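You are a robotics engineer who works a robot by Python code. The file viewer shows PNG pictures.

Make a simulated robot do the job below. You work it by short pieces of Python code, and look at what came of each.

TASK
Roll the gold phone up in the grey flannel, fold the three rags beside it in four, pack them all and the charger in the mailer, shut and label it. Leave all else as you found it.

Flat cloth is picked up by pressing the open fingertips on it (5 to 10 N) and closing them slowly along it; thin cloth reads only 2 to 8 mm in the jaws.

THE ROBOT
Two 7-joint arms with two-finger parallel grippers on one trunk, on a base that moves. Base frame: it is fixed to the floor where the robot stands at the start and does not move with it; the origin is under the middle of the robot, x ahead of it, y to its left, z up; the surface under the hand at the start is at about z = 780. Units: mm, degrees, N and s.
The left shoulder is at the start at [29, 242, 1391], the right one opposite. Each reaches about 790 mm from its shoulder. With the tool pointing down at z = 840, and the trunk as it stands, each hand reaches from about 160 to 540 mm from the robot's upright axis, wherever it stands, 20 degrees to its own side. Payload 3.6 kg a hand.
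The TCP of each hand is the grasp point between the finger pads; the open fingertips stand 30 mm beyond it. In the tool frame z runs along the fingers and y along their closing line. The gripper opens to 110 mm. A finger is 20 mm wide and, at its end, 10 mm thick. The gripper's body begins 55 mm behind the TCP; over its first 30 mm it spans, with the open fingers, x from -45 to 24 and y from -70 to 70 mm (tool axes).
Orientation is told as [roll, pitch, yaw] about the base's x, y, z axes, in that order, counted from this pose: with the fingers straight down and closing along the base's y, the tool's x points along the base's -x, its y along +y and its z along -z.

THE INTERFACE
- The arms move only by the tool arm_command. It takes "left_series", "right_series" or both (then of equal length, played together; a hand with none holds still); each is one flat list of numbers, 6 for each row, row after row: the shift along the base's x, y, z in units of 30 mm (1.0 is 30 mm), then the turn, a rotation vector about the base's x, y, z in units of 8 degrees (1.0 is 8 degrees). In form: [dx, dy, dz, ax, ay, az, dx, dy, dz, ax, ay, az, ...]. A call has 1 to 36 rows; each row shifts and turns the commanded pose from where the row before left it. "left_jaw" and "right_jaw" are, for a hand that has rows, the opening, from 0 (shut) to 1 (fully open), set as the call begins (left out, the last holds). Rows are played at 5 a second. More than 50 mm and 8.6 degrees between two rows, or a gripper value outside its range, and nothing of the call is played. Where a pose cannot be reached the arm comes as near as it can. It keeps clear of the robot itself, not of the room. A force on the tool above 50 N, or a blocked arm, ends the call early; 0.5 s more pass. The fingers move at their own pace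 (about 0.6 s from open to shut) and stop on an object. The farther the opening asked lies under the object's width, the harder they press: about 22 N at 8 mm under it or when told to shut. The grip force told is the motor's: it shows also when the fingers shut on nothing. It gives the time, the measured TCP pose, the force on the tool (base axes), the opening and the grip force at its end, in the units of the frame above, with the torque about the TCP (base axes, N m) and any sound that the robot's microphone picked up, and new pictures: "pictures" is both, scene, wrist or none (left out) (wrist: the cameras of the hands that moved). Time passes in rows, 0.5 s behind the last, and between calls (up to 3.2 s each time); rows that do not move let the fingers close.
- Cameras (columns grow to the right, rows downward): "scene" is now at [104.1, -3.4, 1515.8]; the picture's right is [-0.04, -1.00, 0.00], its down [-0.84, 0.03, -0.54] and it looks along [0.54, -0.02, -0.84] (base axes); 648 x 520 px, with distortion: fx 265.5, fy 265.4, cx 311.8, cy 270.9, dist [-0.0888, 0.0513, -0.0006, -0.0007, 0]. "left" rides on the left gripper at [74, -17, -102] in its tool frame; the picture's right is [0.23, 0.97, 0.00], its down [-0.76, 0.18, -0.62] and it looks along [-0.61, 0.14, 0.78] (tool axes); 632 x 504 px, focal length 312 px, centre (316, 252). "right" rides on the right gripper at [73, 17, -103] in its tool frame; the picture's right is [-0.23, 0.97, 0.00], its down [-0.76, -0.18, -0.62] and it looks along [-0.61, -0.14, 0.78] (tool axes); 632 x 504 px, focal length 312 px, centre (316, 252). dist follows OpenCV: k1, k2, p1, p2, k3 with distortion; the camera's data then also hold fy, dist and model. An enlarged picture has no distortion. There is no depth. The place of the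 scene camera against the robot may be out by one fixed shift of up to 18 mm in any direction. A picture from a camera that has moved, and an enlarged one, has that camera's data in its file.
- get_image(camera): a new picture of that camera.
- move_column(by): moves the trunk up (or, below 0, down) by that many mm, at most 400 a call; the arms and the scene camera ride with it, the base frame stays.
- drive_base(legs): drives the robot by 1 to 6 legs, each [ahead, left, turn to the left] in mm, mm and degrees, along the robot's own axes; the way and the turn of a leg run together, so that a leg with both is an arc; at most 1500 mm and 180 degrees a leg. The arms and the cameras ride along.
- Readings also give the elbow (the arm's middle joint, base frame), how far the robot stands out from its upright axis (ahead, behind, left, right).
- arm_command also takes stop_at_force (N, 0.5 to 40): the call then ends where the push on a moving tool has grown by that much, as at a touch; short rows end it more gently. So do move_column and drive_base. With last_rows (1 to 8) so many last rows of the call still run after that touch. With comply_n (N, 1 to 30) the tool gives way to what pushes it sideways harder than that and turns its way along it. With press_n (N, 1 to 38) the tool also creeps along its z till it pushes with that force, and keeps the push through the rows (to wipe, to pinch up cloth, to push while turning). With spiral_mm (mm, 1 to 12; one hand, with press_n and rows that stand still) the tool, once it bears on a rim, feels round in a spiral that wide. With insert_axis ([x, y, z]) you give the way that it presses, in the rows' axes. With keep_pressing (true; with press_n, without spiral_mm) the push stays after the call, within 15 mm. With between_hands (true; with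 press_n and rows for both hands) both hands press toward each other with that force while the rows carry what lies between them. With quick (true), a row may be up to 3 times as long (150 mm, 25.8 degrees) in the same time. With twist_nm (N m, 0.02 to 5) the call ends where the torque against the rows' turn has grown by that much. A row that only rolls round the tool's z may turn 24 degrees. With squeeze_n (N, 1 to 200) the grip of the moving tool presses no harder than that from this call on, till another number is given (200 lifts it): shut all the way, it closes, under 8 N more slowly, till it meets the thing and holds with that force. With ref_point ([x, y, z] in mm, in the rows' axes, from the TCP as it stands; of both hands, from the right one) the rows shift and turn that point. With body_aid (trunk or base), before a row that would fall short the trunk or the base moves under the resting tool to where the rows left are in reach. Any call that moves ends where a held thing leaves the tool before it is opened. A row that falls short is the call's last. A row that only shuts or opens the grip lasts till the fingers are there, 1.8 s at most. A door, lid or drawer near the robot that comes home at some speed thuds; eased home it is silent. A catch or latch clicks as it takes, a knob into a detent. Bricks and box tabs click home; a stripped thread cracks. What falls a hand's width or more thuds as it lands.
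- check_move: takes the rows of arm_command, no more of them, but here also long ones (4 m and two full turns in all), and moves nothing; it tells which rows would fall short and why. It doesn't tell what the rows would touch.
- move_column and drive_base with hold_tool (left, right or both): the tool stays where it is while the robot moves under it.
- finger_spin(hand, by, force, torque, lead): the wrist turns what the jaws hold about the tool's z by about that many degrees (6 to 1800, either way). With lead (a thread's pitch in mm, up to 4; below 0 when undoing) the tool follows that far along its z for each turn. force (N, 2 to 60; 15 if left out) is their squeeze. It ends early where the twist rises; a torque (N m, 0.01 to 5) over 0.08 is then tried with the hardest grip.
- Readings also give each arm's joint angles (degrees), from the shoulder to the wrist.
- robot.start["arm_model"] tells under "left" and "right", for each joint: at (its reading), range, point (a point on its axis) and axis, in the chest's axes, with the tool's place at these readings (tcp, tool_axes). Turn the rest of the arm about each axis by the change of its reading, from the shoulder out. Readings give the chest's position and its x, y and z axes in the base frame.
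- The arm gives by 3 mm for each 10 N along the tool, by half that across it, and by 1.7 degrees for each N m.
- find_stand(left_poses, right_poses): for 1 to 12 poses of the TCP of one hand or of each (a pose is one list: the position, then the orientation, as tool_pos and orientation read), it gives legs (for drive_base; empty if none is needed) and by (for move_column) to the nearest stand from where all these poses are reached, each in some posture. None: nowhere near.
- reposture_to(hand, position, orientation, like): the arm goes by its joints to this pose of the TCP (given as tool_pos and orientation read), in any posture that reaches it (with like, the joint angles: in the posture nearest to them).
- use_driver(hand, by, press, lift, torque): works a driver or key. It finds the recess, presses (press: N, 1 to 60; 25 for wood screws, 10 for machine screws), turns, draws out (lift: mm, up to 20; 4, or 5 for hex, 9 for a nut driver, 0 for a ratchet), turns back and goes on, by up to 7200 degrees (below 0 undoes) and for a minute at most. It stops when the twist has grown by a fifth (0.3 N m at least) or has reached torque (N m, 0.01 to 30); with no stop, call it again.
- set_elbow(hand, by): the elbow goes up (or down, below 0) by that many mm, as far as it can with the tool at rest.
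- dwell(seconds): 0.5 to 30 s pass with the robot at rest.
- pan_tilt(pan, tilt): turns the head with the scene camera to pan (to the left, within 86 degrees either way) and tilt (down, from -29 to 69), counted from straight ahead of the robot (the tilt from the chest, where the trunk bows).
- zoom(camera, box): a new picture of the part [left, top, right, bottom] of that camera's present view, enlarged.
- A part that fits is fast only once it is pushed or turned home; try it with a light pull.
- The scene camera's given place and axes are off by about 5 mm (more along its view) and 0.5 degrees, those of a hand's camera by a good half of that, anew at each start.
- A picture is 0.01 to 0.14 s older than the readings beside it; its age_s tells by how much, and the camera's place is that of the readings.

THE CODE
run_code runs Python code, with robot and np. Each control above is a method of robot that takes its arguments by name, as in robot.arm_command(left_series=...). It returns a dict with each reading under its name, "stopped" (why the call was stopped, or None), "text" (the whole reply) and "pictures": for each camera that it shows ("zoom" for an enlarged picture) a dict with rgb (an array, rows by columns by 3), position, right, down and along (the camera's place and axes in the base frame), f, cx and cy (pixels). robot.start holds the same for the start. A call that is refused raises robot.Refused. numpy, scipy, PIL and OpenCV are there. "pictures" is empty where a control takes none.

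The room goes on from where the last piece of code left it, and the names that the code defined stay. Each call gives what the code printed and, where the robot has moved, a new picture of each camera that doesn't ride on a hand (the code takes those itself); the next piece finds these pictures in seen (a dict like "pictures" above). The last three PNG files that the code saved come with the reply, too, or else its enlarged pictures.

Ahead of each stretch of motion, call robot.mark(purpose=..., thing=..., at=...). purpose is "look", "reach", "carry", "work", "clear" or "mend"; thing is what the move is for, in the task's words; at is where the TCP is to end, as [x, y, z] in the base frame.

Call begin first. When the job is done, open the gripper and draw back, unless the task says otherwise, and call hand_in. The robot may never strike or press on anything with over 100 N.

Request:
begin()

```text
The code runs in /workdir/runs/start0.
t: 0.0
left_tool_pos: [391.4, 120.6, 1012.9]
left_orientation: [0.0, 0.2, 0.3]
left_contact_force: [0.0, 0.0, 0.0]
left_wrist_torque: [0.0, 0.0, 0.0]
left_opening: 109.9
left_finger_force: 0.0
left_joint angles: [30.0, 18.2, -44.0, 101.4, 87.4, -139.2, 102.0]
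left_elbow: [193.0, 319.9, 1135.0]
right_tool_pos: [387.0, -146.4, 998.9]
right_orientation: [-0.2, -0.2, -0.4]
right_contact_force: [0.0, 0.0, 0.0]
right_wrist_torque: [0.0, 0.0, 0.0]
right_opening: 109.9
right_finger_force: 0.1
right_joint angles: [74.2, 34.2, -105.9, 102.6, -134.5, 81.9, -128.5]
right_elbow: [289.0, -394.0, 1302.1]
trunk travel left (down, up): [-505.0, 258.0]
robot x, y, heading: [2.7, 0.3, 0.1]
stands out: [450.0, 270.0, 390.0, 460.0]
chest position: [10.0, -0.2, 1391.4]
chest axes: [[0.9996, 0.0, -0.0266], [0.0, 1.0, 0.0001], [0.0266, -0.0001, 0.9996]]
head pan, tilt: [-2.4, 57.2]
at 0 s; pictures: scene
```

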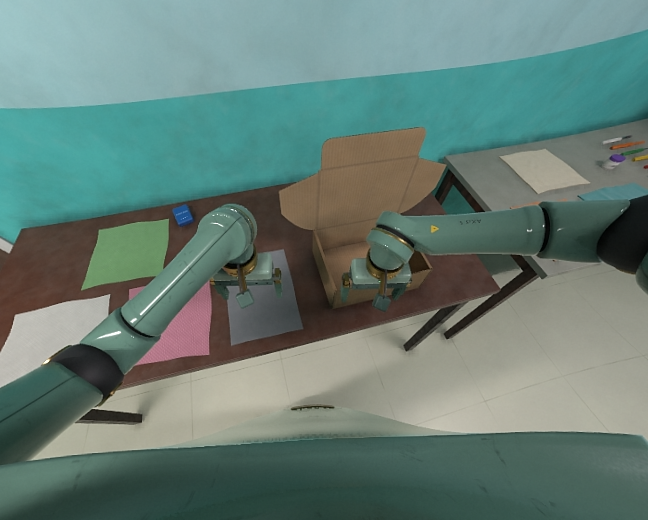

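```python
from PIL import Image
import json
print({k:(v if k not in('pictures','text') else None) for k,v in robot.start.items()})
p=robot.start['pictures']['scene']
print({k:v for k,v in p.items() if k!='rgb'})
def save(p,name,scale=1):
    im=Image.fromarray(p['rgb'].astype(np.uint8))
    if scale!=1: im=im.resize((int(im.width*scale),int(im.height*scale)),Image.LANCZOS)
    im.save(name)
L=robot.get_image(camera='left')['pictures']; R=robot.get_image(camera='right')['pictures']
print(L.keys(),R.keys())
save(L['left'],'l.png',1.5); save(R['right'],'r.png',1.5)
z=robot.zoom(camera='scene',box=[0,100,324,400])['pictures']['zoom']; save(z,'z.png')
print(z['rgb'].shape,{k:v for k,v in z.items() if k!='rgb'})
```

```text
{'stopped': None, 'text': None, 't': 0.0, 'left_tool_pos': [391.4, 120.6, 1012.9], 'left_orientation': [0.0, 0.2, 0.3], 'left_contact_force': [0.0, 0.0, 0.0], 'left_wrist_torque': [0.0, 0.0, 0.0], 'left_opening': 109.9, 'left_finger_force': 0.0, 'left_joint angles': [30.0, 18.2, -44.0, 101.4, 87.4, -139.2, 102.0], 'left_elbow': [193.0, 319.9, 1135.0], 'right_tool_pos': [387.0, -146.4, 998.9], 'right_orientation': [-0.2, -0.2, -0.4], 'right_contact_force': [0.0, 0.0, 0.0], 'right_wrist_torque': [0.0, 0.0, 0.0], 'right_opening': 109.9, 'right_finger_force': 0.1, 'right_joint angles': [74.2, 34.2, -105.9, 102.6, -134.5, 81.9, -128.5], 'right_elbow': [289.0, -394.0, 1302.1], 'trunk travel left (down, up)': [-505.0, 258.0], 'robot x, y, heading': [2.7, 0.3, 0.1], 'stands out': [450.0, 270.0, 390.0, 460.0], 'chest position': [10.0, -0.2, 1391.4], 'chest axes': [[0.9996, 0.0, -0.0266], [0.0, 1.0, 0.0001], [0.0266, -0.0001, 0.9996]], 'head pan, tilt': [-2.4, 57.2], 'pictures': None, 'arm_model': {'left': {'at': [30.04, 18.17, -43.98, 101.4, 87.36, -139.16, 102.02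], 'range': [[-66.0, 170.0], [-23.0, 147.0], [-147.0, 147.0], [2.0, 144.0], [-164.0, 164.0], [-164.0, 164.0], [-172.0, 172.0]], 'point': [[19.5, 173.7, 0.2], [19.5, 241.8, 0.2], [64.0, 271.0, -76.7], [189.3, 319.8, -251.3], [264.5, 259.6, -243.2], [386.4, 120.9, -178.1], [387.7, 120.9, -233.1]], 'axis': [[0.0, -1.0, 0.0001], [0.8655, 0.0, 0.501], [-0.476, -0.3118, 0.8223], [-0.4886, -0.6837, -0.5421], [-0.6227, 0.7084, -0.3322], [-0.8596, 0.1755, 0.4799], [-0.0236, 0.0004, 0.9997]], 'slides': [False, False, False, False, False, False, False], 'tcp': [390.9, 120.8, -368.1], 'tool_axes': [[-0.9997, -0.0059, -0.0236], [-0.0059, 1.0, -0.0006], [0.0236, -0.0004, -0.9997]]}, 'right': {'at': [74.22, 34.18, -105.92, 102.65, -134.54, 81.86, -128.52], 'range': [[-66.0, 170.0], [-23.0, 147.0], [-147.0, 147.0], [2.0, 144.0], [-164.0, 164.0], [-164.0, 164.0], [-172.0, 172.0]], 'point': [[19.5, -173.6, 0.3], [19.5, -241.6, 0.3], [94.0, -294.2, -20.8], [280.8, -393.7, -81.8], [330.3, -321.8, -123.2], [381.3, -145.6, -192.1], [383.0, -145.8, -247.1]], 'axis': [[0.0, -1.0, 0.0001], [-0.2717, 0.0, -0.9624], [0.7962, -0.5618, -0.2247], [0.4095, 0.2269, 0.8836], [0.2603, 0.8992, -0.3516], [-0.6582, 0.5428, -0.5217], [0.0298, -0.0031, -0.9996]], 'slides': [False, False, False, False, False, False, False], 'tcp': [387.0, -146.2, -382.0], 'tool_axes': [[-0.9995, 0.0075, -0.0298], [0.0076, 1.0, -0.0029], [0.0298, -0.0031, -0.9996]]}}}
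{'position': array([ 104.1,   -3.4, 1515.8]), 'right': array([-0.0412, -0.9992,  0.    ]), 'down': array([-0.8401,  0.0346, -0.5414]), 'along': array([ 0.5409, -0.0223, -0.8408]), 'f': 265.5, 'cx': 311.8, 'cy': 270.9, 'fy': 265.4, 'dist': array([-0.0888,  0.0513, -0.0006, -0.0007,  0.    ]), 'model': 'radial', 'age_s': 0.117}
dict_keys(['left']) dict_keys(['right'])
(520, 648, 3) {'position': array([ 104.1,   -3.4, 1515.8]), 'right': array([-0.0412, -0.9992,  0.    ]), 'down': array([-0.8401,  0.0346, -0.5414]), 'along': array([ 0.5409, -0.0223, -0.8408]), 'f': 443.5, 'cx': 578.8, 'cy': 296.1, 'age_s': 0.117}
at 0 s; pictures: l.png, r.png, z.png
```

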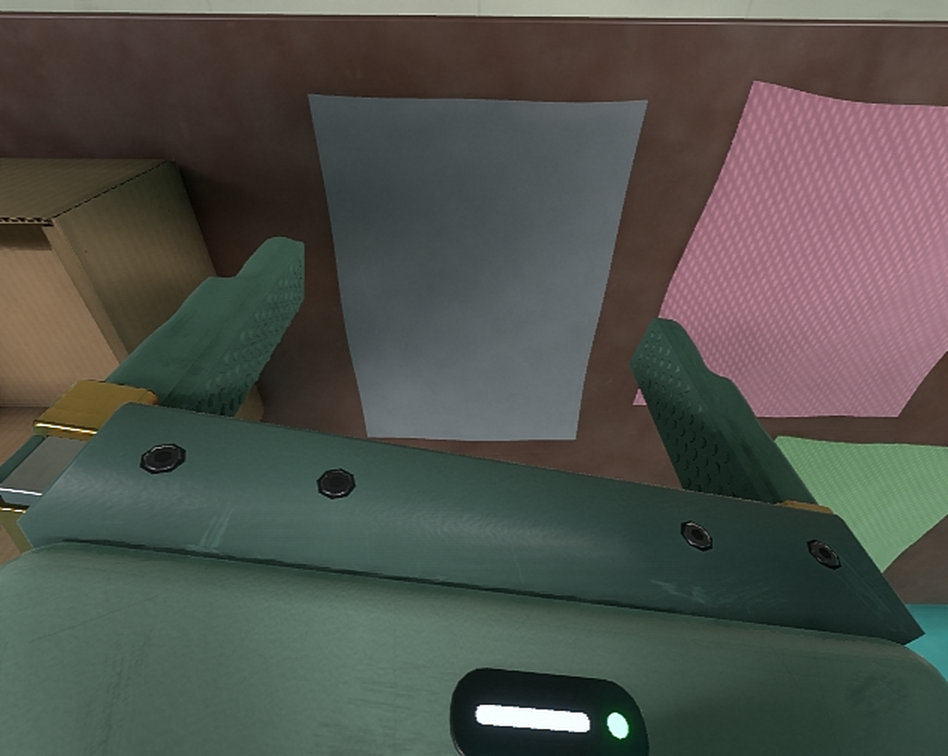

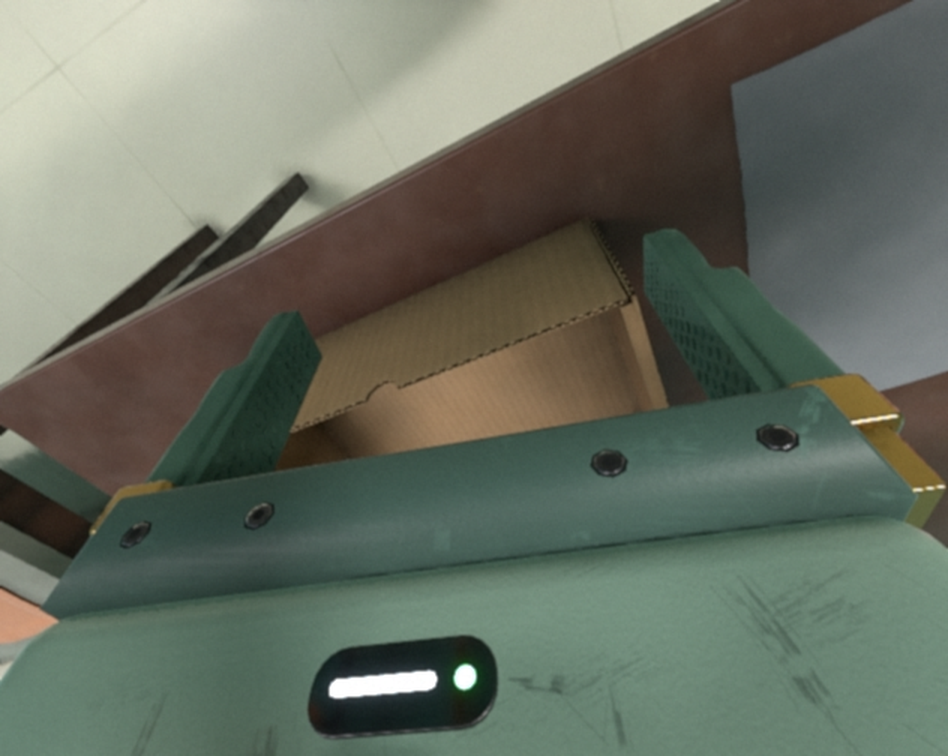

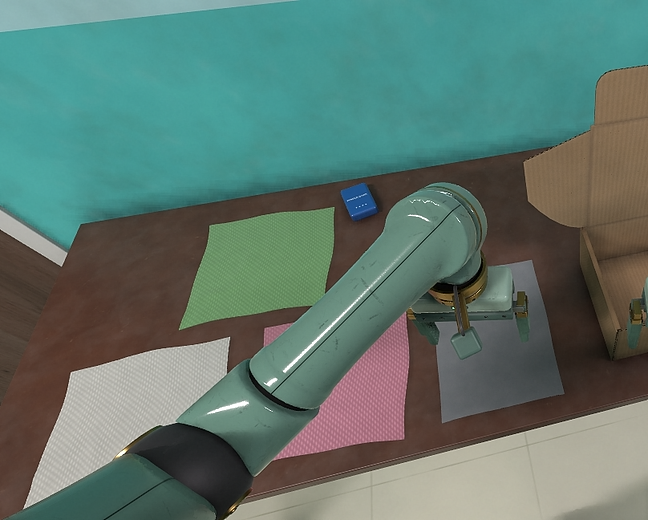

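```python
for i,b in enumerate([[260,110,480,320],[450,100,648,280],[150,180,260,270]]):
    z=robot.zoom(camera='scene',box=b)['pictures']['zoom']; save(z,f'z{i}.png',1.5)
```

```text
at 0 s; pictures: z0.png, z1.png, z2.png
```

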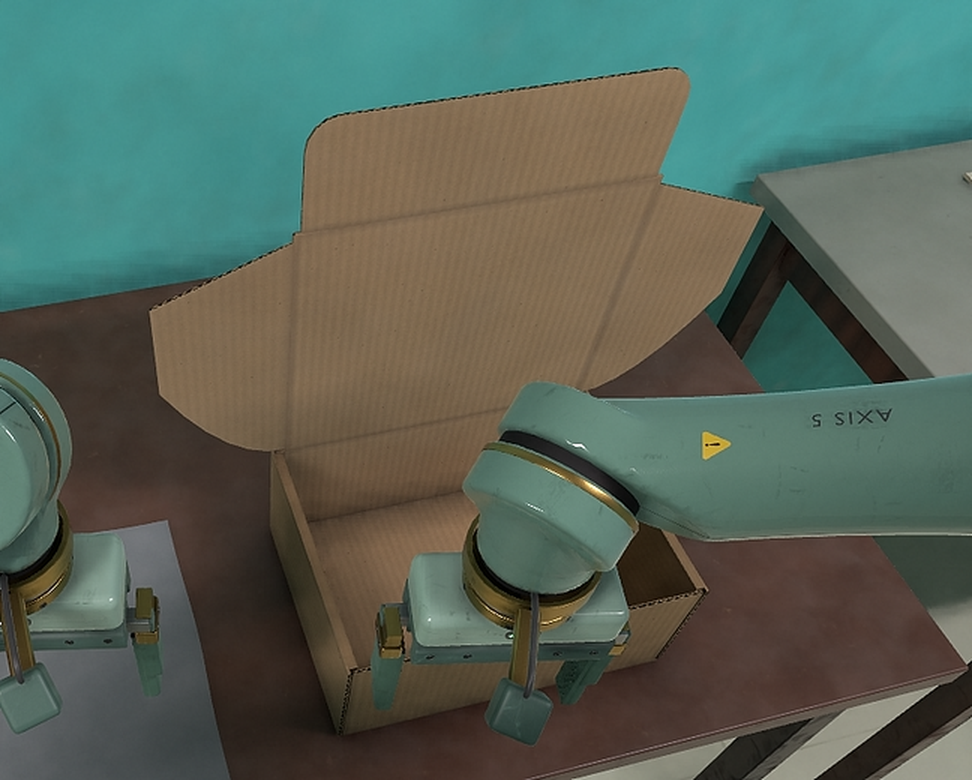

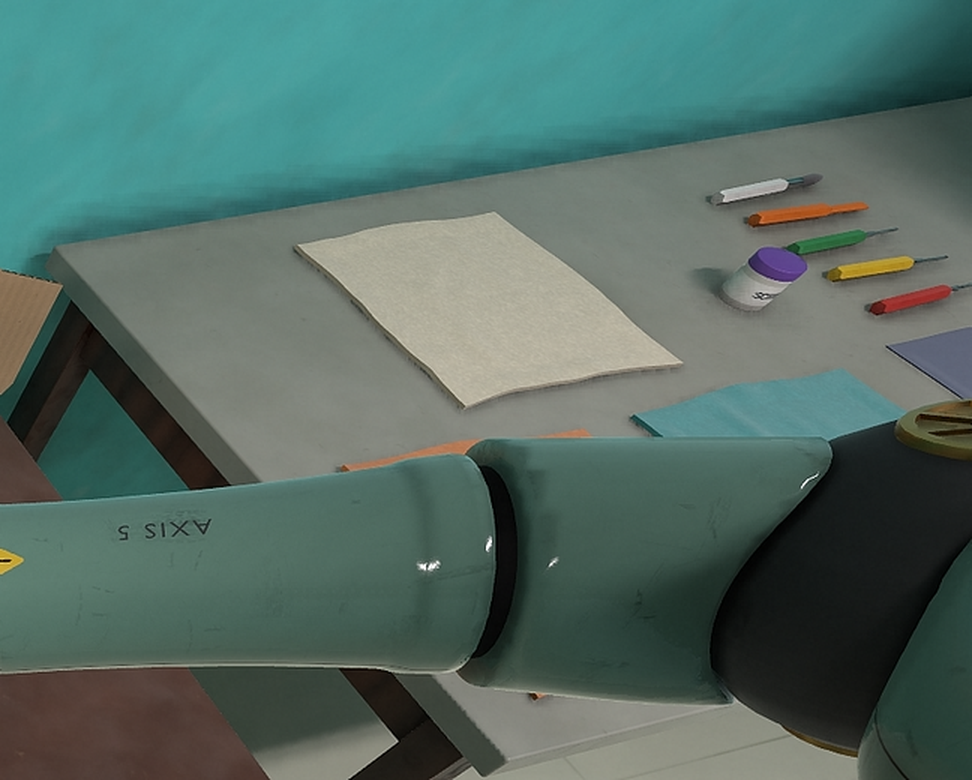

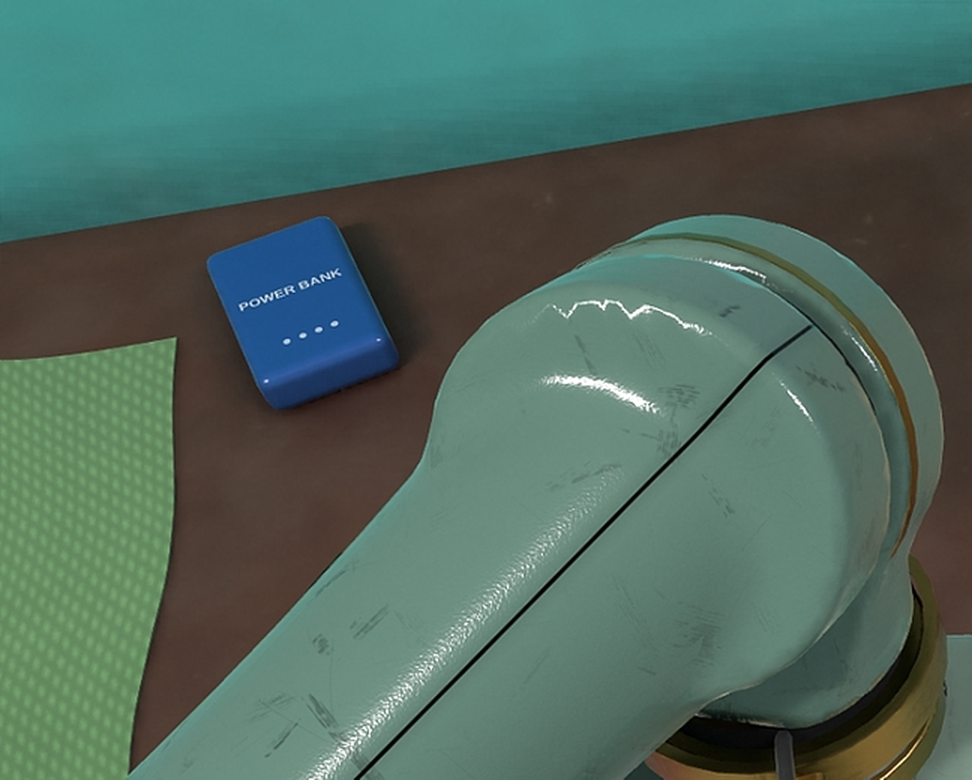

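```python
robot.mark(purpose="look",thing="gold phone, charger and label",at=[387,-146,999])
r=robot.pan_tilt(pan=-55,tilt=42)
P1=r['pictures']['scene']; save(P1,'s.png',2)
print({k:v for k,v in P1.items() if k!='rgb'})
```

```text
{'position': array([  79.9,  -81.5, 1539.9]), 'right': array([-8.184e-01, -5.747e-01,  3.000e-04]), 'down': array([-0.3855,  0.5485, -0.742 ]), 'along': array([ 0.4262, -0.6073, -0.6704]), 'f': 265.5, 'cx': 311.8, 'cy': 270.9, 'fy': 265.4, 'dist': array([-0.0888,  0.0513, -0.0006, -0.0007,  0.    ]), 'model': 'radial', 'age_s': 0.096}
at 2 s; pictures: scene, s.png
```

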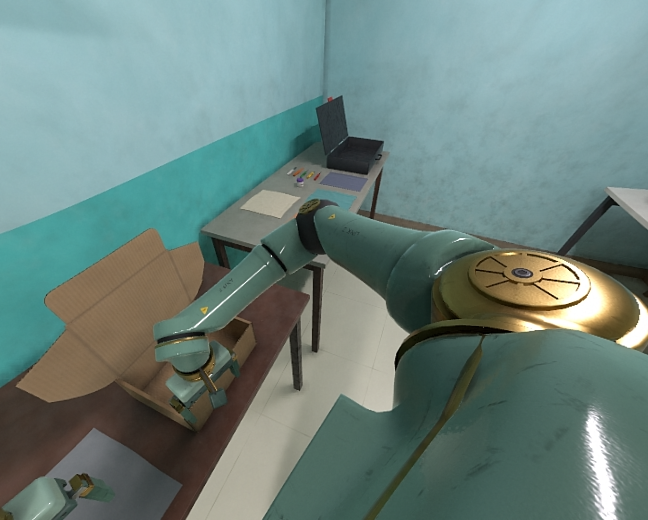

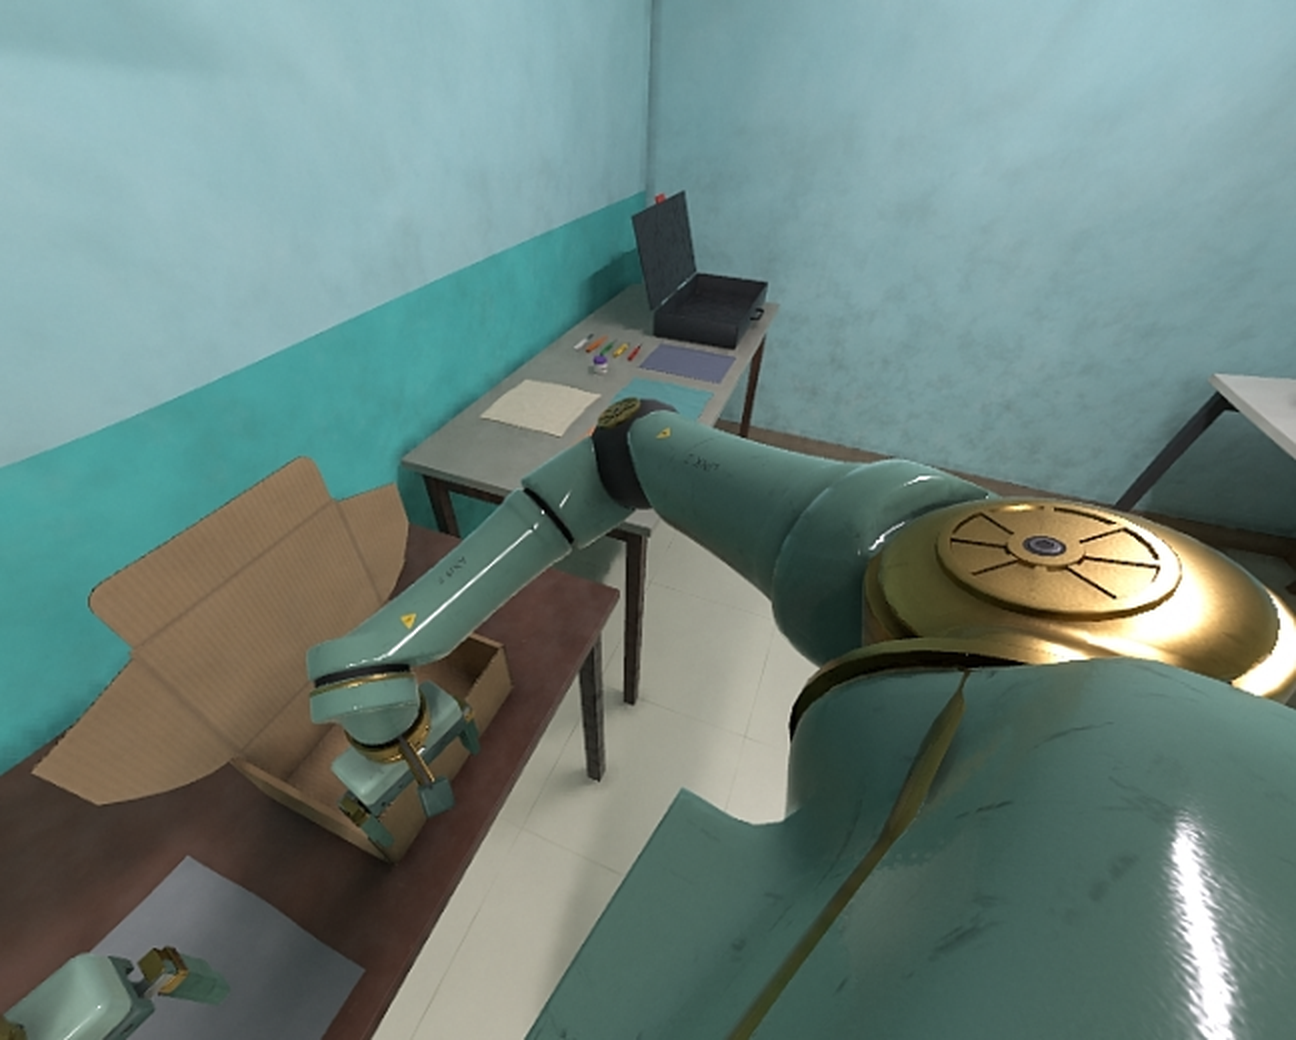

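```python
z=robot.zoom(camera='scene',box=[220,80,420,240])['pictures']['zoom']; save(z,'z0.png',1.5)
z=robot.zoom(camera='scene',box=[548,150,648,270])['pictures']['zoom']; save(z,'z1.png',1)
r=robot.pan_tilt(pan=55,tilt=42)
P2=r['pictures']['scene']; save(P2,'s.png',2)
print({k:v for k,v in P2.items() if k!='rgb'})
```

```text
{'position': array([  79.7,   81.6, 1539.9]), 'right': array([ 8.199e-01, -5.725e-01, -3.000e-04]), 'down': array([-0.384 , -0.5494, -0.7421]), 'along': array([ 0.4247,  0.6085, -0.6703]), 'f': 265.5, 'cx': 311.8, 'cy': 270.9, 'fy': 265.4, 'dist': array([-0.0888,  0.0513, -0.0006, -0.0007,  0.    ]), 'model': 'radial', 'age_s': 0.113}
at 4 s; pictures: scene, z0.png, z1.png, s.png
```

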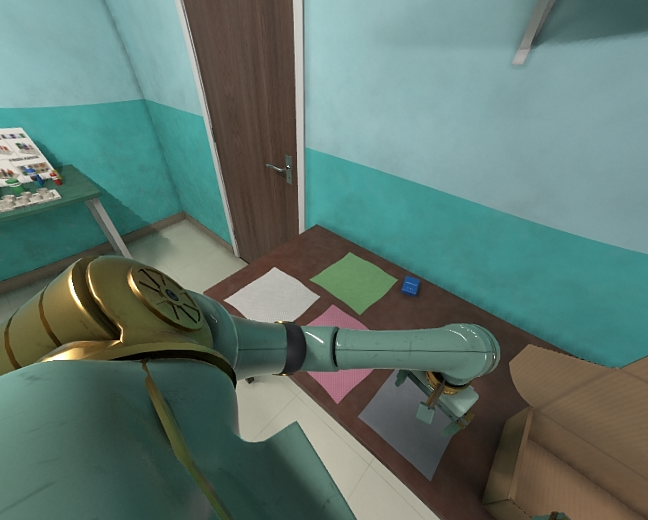

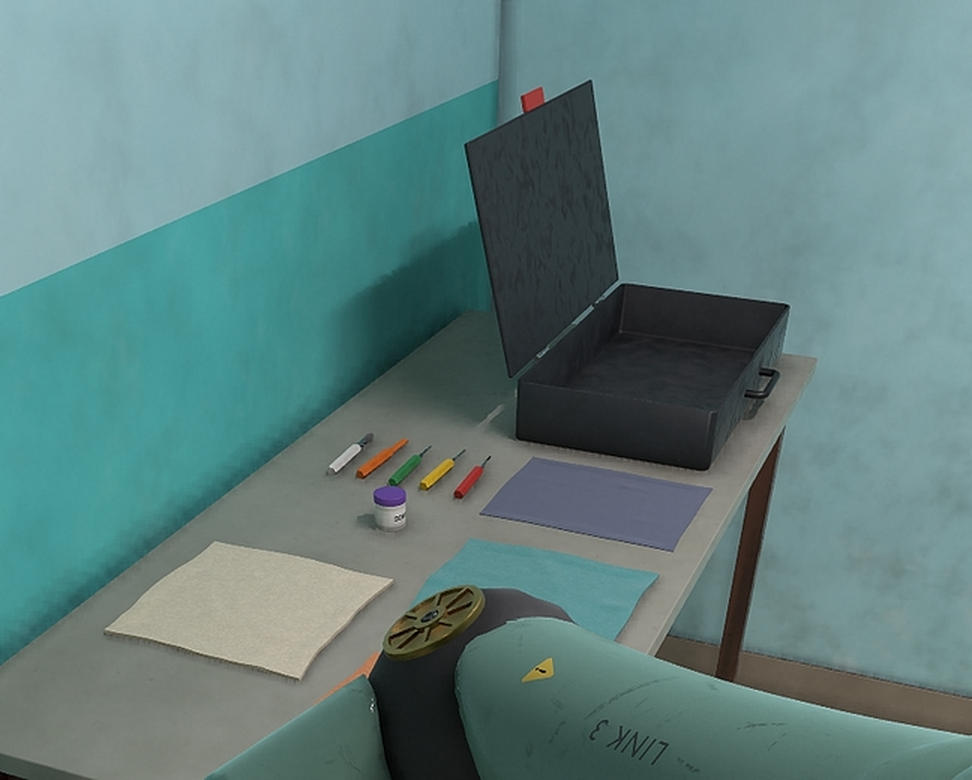

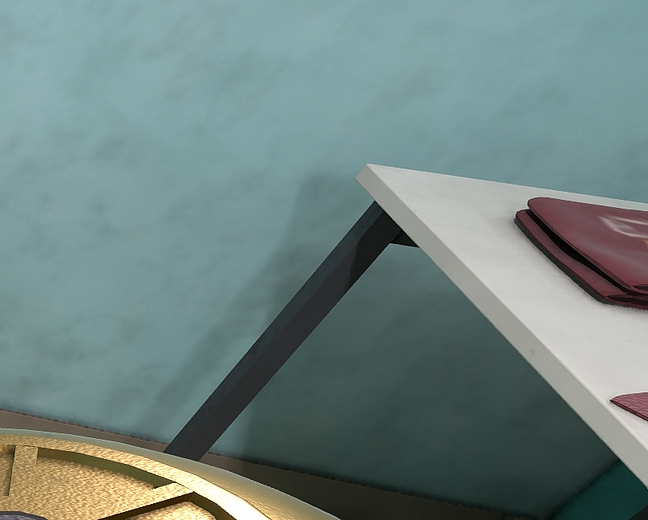

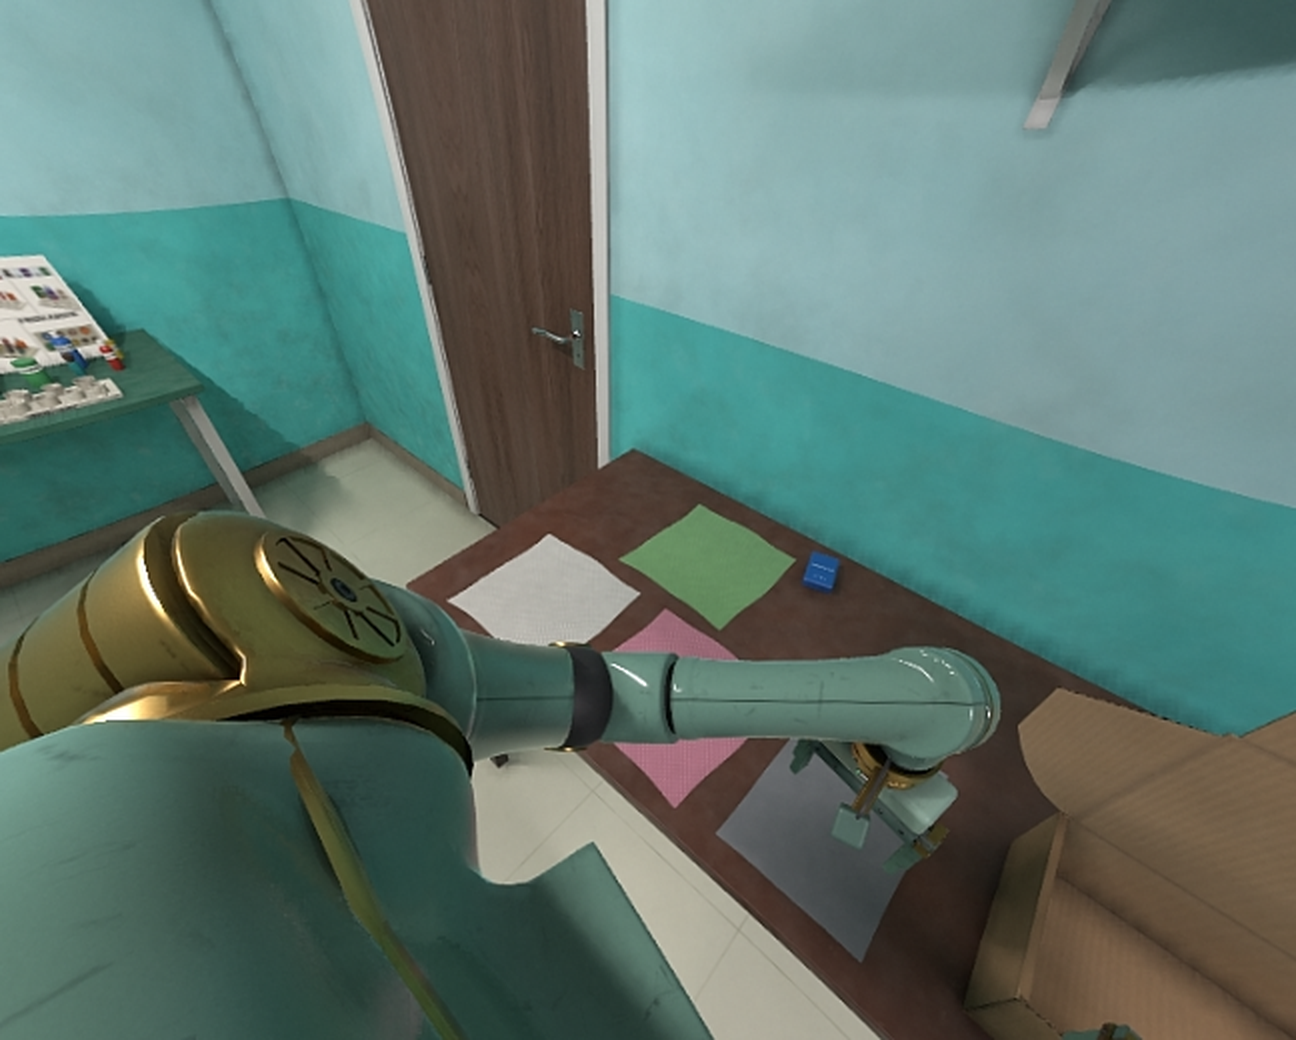

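```python
import cv2
from scipy.spatial.transform import Rotation as Rot
def camR(p):
    R=np.array([p['right'],p['down'],p['along']],float)
    u,s,vt=np.linalg.svd(R); return u@vt
def camK(p): return np.array([[p['f'],0,p['cx']],[0,p.get('fy',p['f']),p['cy']],[0,0,1]],float)
def camD(p): return np.array(p.get('dist',np.zeros(5)),float)
def proj(p,X):
    X=np.atleast_2d(np.array(X,float)); Y=(X-p['position'])@camR(p).T
    x=Y[:,0]/Y[:,2]; y=Y[:,1]/Y[:,2]; k1,k2,p1,p2,k3=camD(p); r2=x*x+y*y
    g=1+k1*r2+k2*r2**2+k3*r2**3
    xd=x*g+2*p1*x*y+p2*(r2+2*x*x); yd=y*g+p1*(r2+2*y*y)+2*p2*x*y
    K=camK(p); uv=np.stack([K[0,0]*xd+K[0,2],K[1,1]*yd+K[1,2]],1); uv[Y[:,2]<=1]=-1e4
    return uv
def ray(p,uv):
    q=cv2.undistortPointsIter(np.array(uv,float).reshape(-1,1,2),camK(p),camD(p),None,None,(3,100,1e-9)).reshape(-1,2)
    d=np.c_[q,np.ones(len(q))]@camR(p); return d/np.linalg.norm(d,axis=1,keepdims=True)
def hit(p,uv,z=780):
    d=ray(p,uv); t=(z-p['position'][2])/d[:,2]; return p['position']+d*t[:,None]
def tri(obs):
    A=np.zeros((3,3)); b=np.zeros(3)
    for p,uv in obs:
        d=ray(p,uv)[0]; M=np.eye(3)-np.outer(d,d); A+=M; b+=M@p['position']
    X=np.linalg.solve(A,b)
    return X,[round(float(np.linalg.norm(np.cross(X-p['position'],ray(p,uv)[0]))),1) for p,uv in obs]
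def ortho(p,xr,yr,z=780,s=1.0,grid=50,name=None,T=None):
    xs=np.arange(xr[1],xr[0],-1/s); ys=np.arange(yr[1],yr[0],-1/s)
    YY,XX=np.meshgrid(ys,xs); X=np.c_[XX.ravel(),YY.ravel(),np.full(XX.size,float(z))]
    if T is not None: X=T(X)
    uv=proj(p,X).astype(np.float32)
    im=cv2.remap(p['rgb'].astype(np.uint8),uv[:,0].reshape(XX.shape),uv[:,1].reshape(XX.shape),cv2.INTER_CUBIC)
    if grid:
        o=im.copy()
        for x in range(int(np.ceil(xr[0]/grid))*grid,int(xr[1]),grid):
            r=int(round((xr[1]-x)*s)); cv2.line(o,(0,r),(im.shape[1],r),(255,255,0),1)
        for y in range(int(np.ceil(yr[0]/grid))*grid,int(yr[1]),grid):
            c=int(round((yr[1]-y)*s)); cv2.line(o,(c,0),(c,im.shape[0]),(255,255,0),1)
        im=cv2.addWeighted(o,0.3,im,0.7,0)
        for x in range(int(np.ceil(xr[0]/grid))*grid,int(xr[1]),grid):
            cv2.putText(im,str(x),(2,int((xr[1]-x)*s)-2),0,0.4,(255,255,0),1)
        for y in range(int(np.ceil(yr[0]/grid))*grid,int(yr[1]),grid):
            cv2.putText(im,str(y),(int((yr[1]-y)*s)+2,12),0,0.4,(255,255,0),1)
    if name: Image.fromarray(im).save(name)
    return im
P0=robot.start['pictures']['scene']
ortho(P0,(100,900),(-600,1000),s=0.9,grid=100,name='o0.png')
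ortho(P2,(100,900),(-600,1000),s=0.9,grid=100,name='o2.png')
z=robot.zoom(camera='scene',box=[0,110,120,230])['pictures']['zoom']; save(z,'z0.png',1.5)
```

```text
at 4 s; pictures: o0.png, o2.png, z0.png
```

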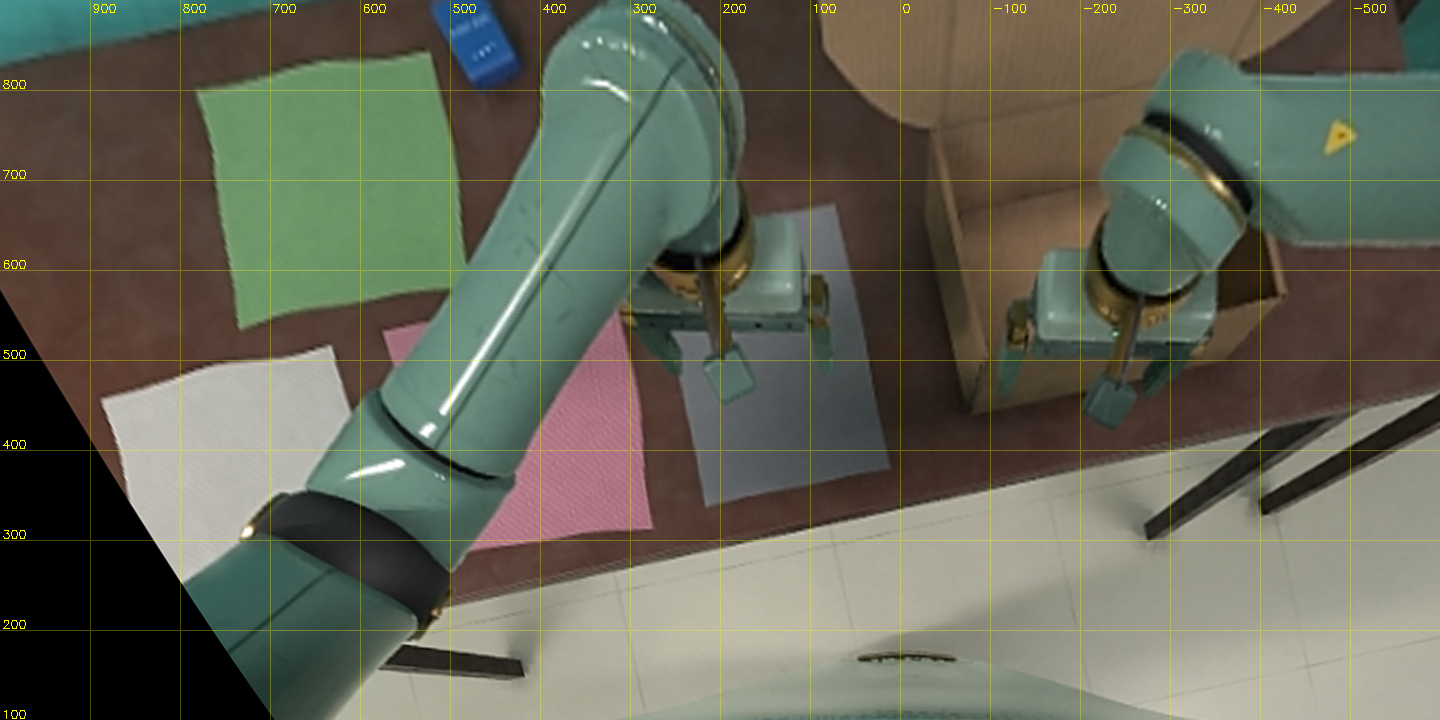

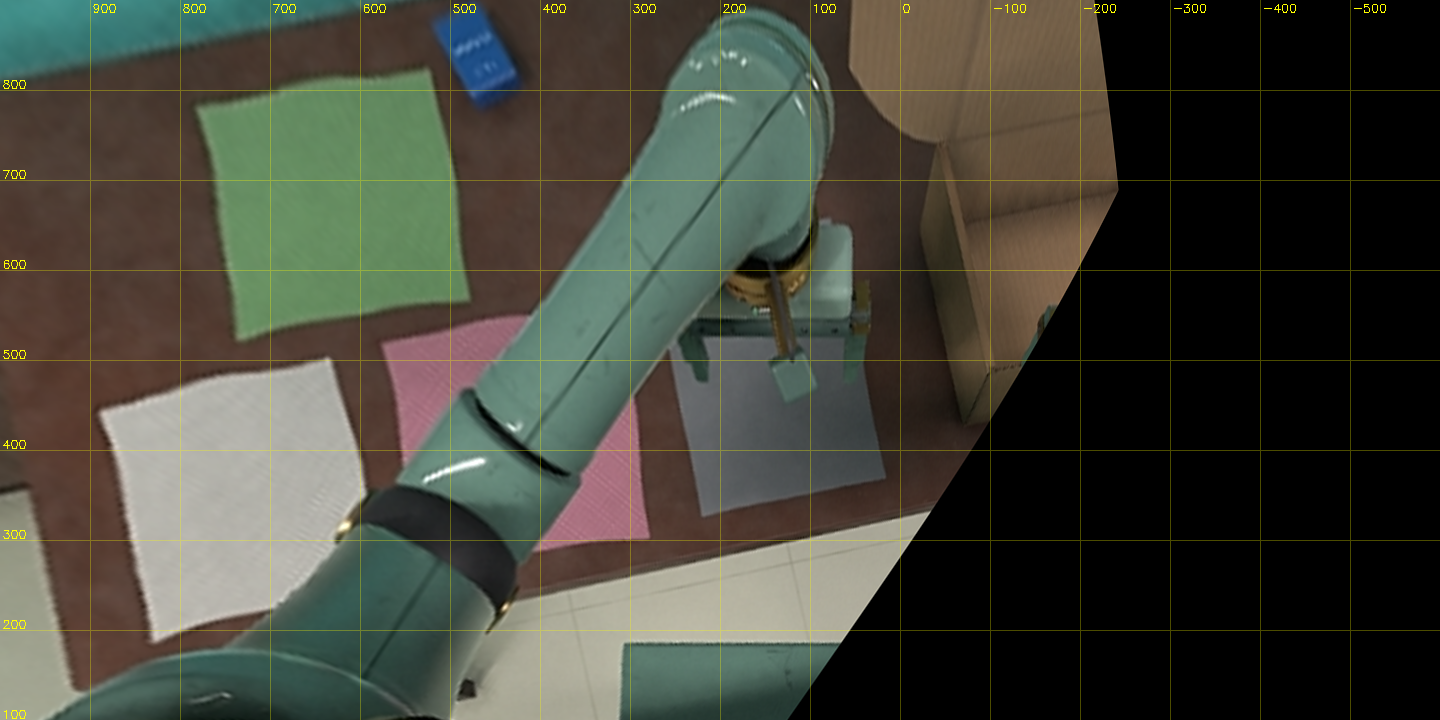

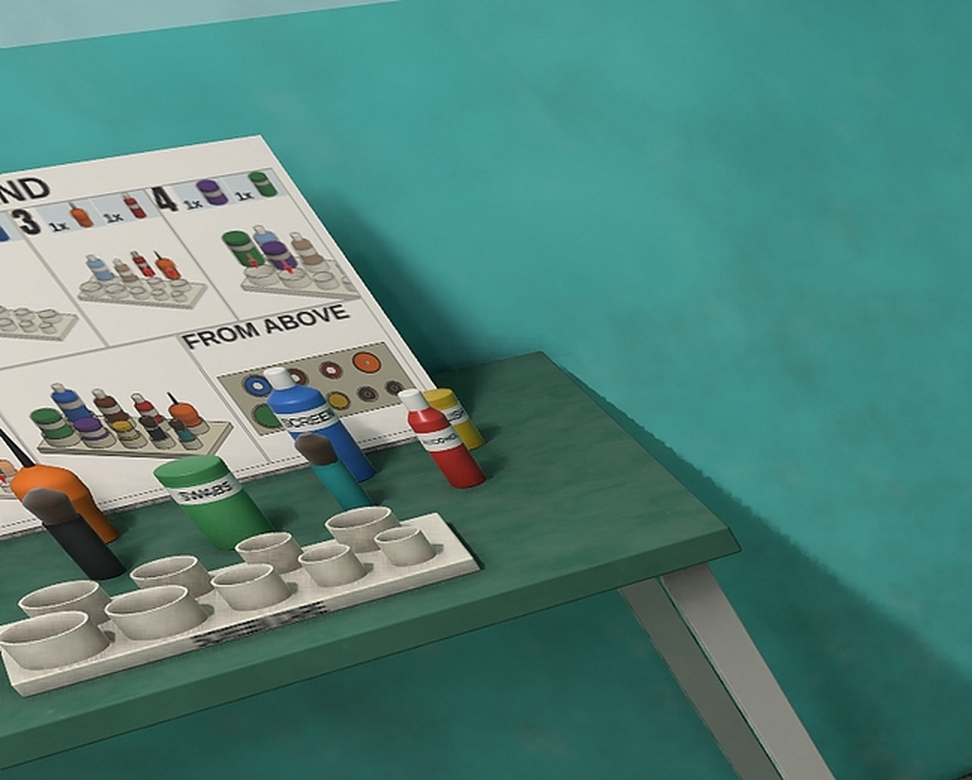

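```python
robot.mark(purpose="look",thing="gold phone, charger and label",at=[387,-146,999])
r=robot.pan_tilt(pan=86,tilt=18)
P3=r['pictures']['scene']; save(P3,'s3.png',2)
```

```text
at 5 s; pictures: scene, s3.png
```

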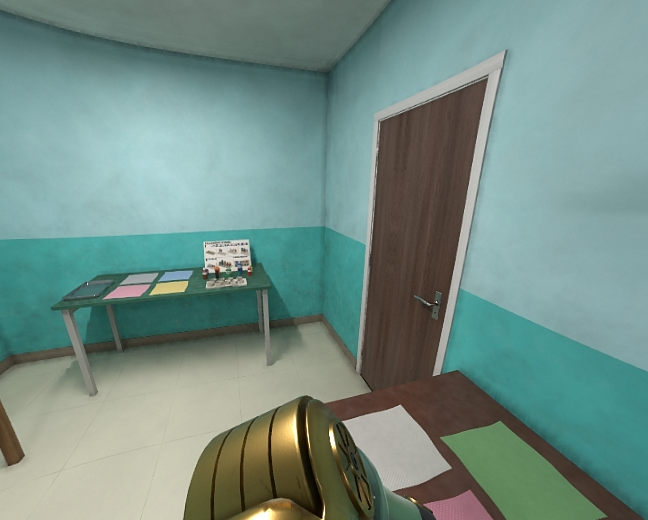

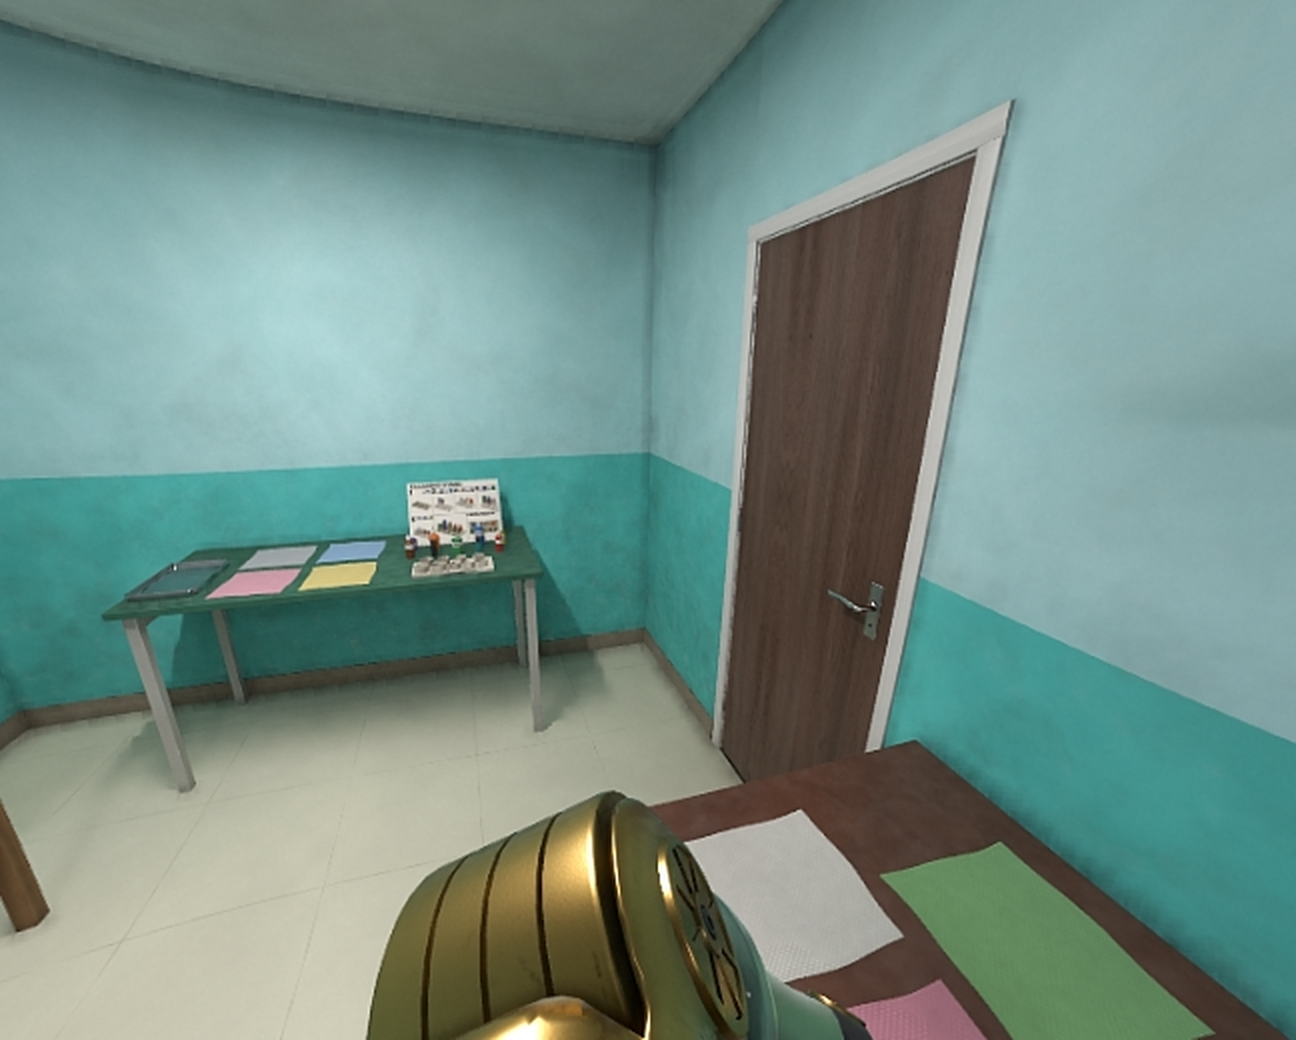

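```python
z=robot.zoom(camera='scene',box=[40,220,200,340])['pictures']['zoom']; save(z,'z0.png',1.5)
r=robot.pan_tilt(pan=-5,tilt=8)
P4=r['pictures']['scene']; save(P4,'s4.png',1.5)
r=robot.pan_tilt(pan=-86,tilt=18)
P5=r['pictures']['scene']; save(P5,'s5.png',2)
```

```text
at 9 s; pictures: scene, z0.png, s4.png, s5.png
```

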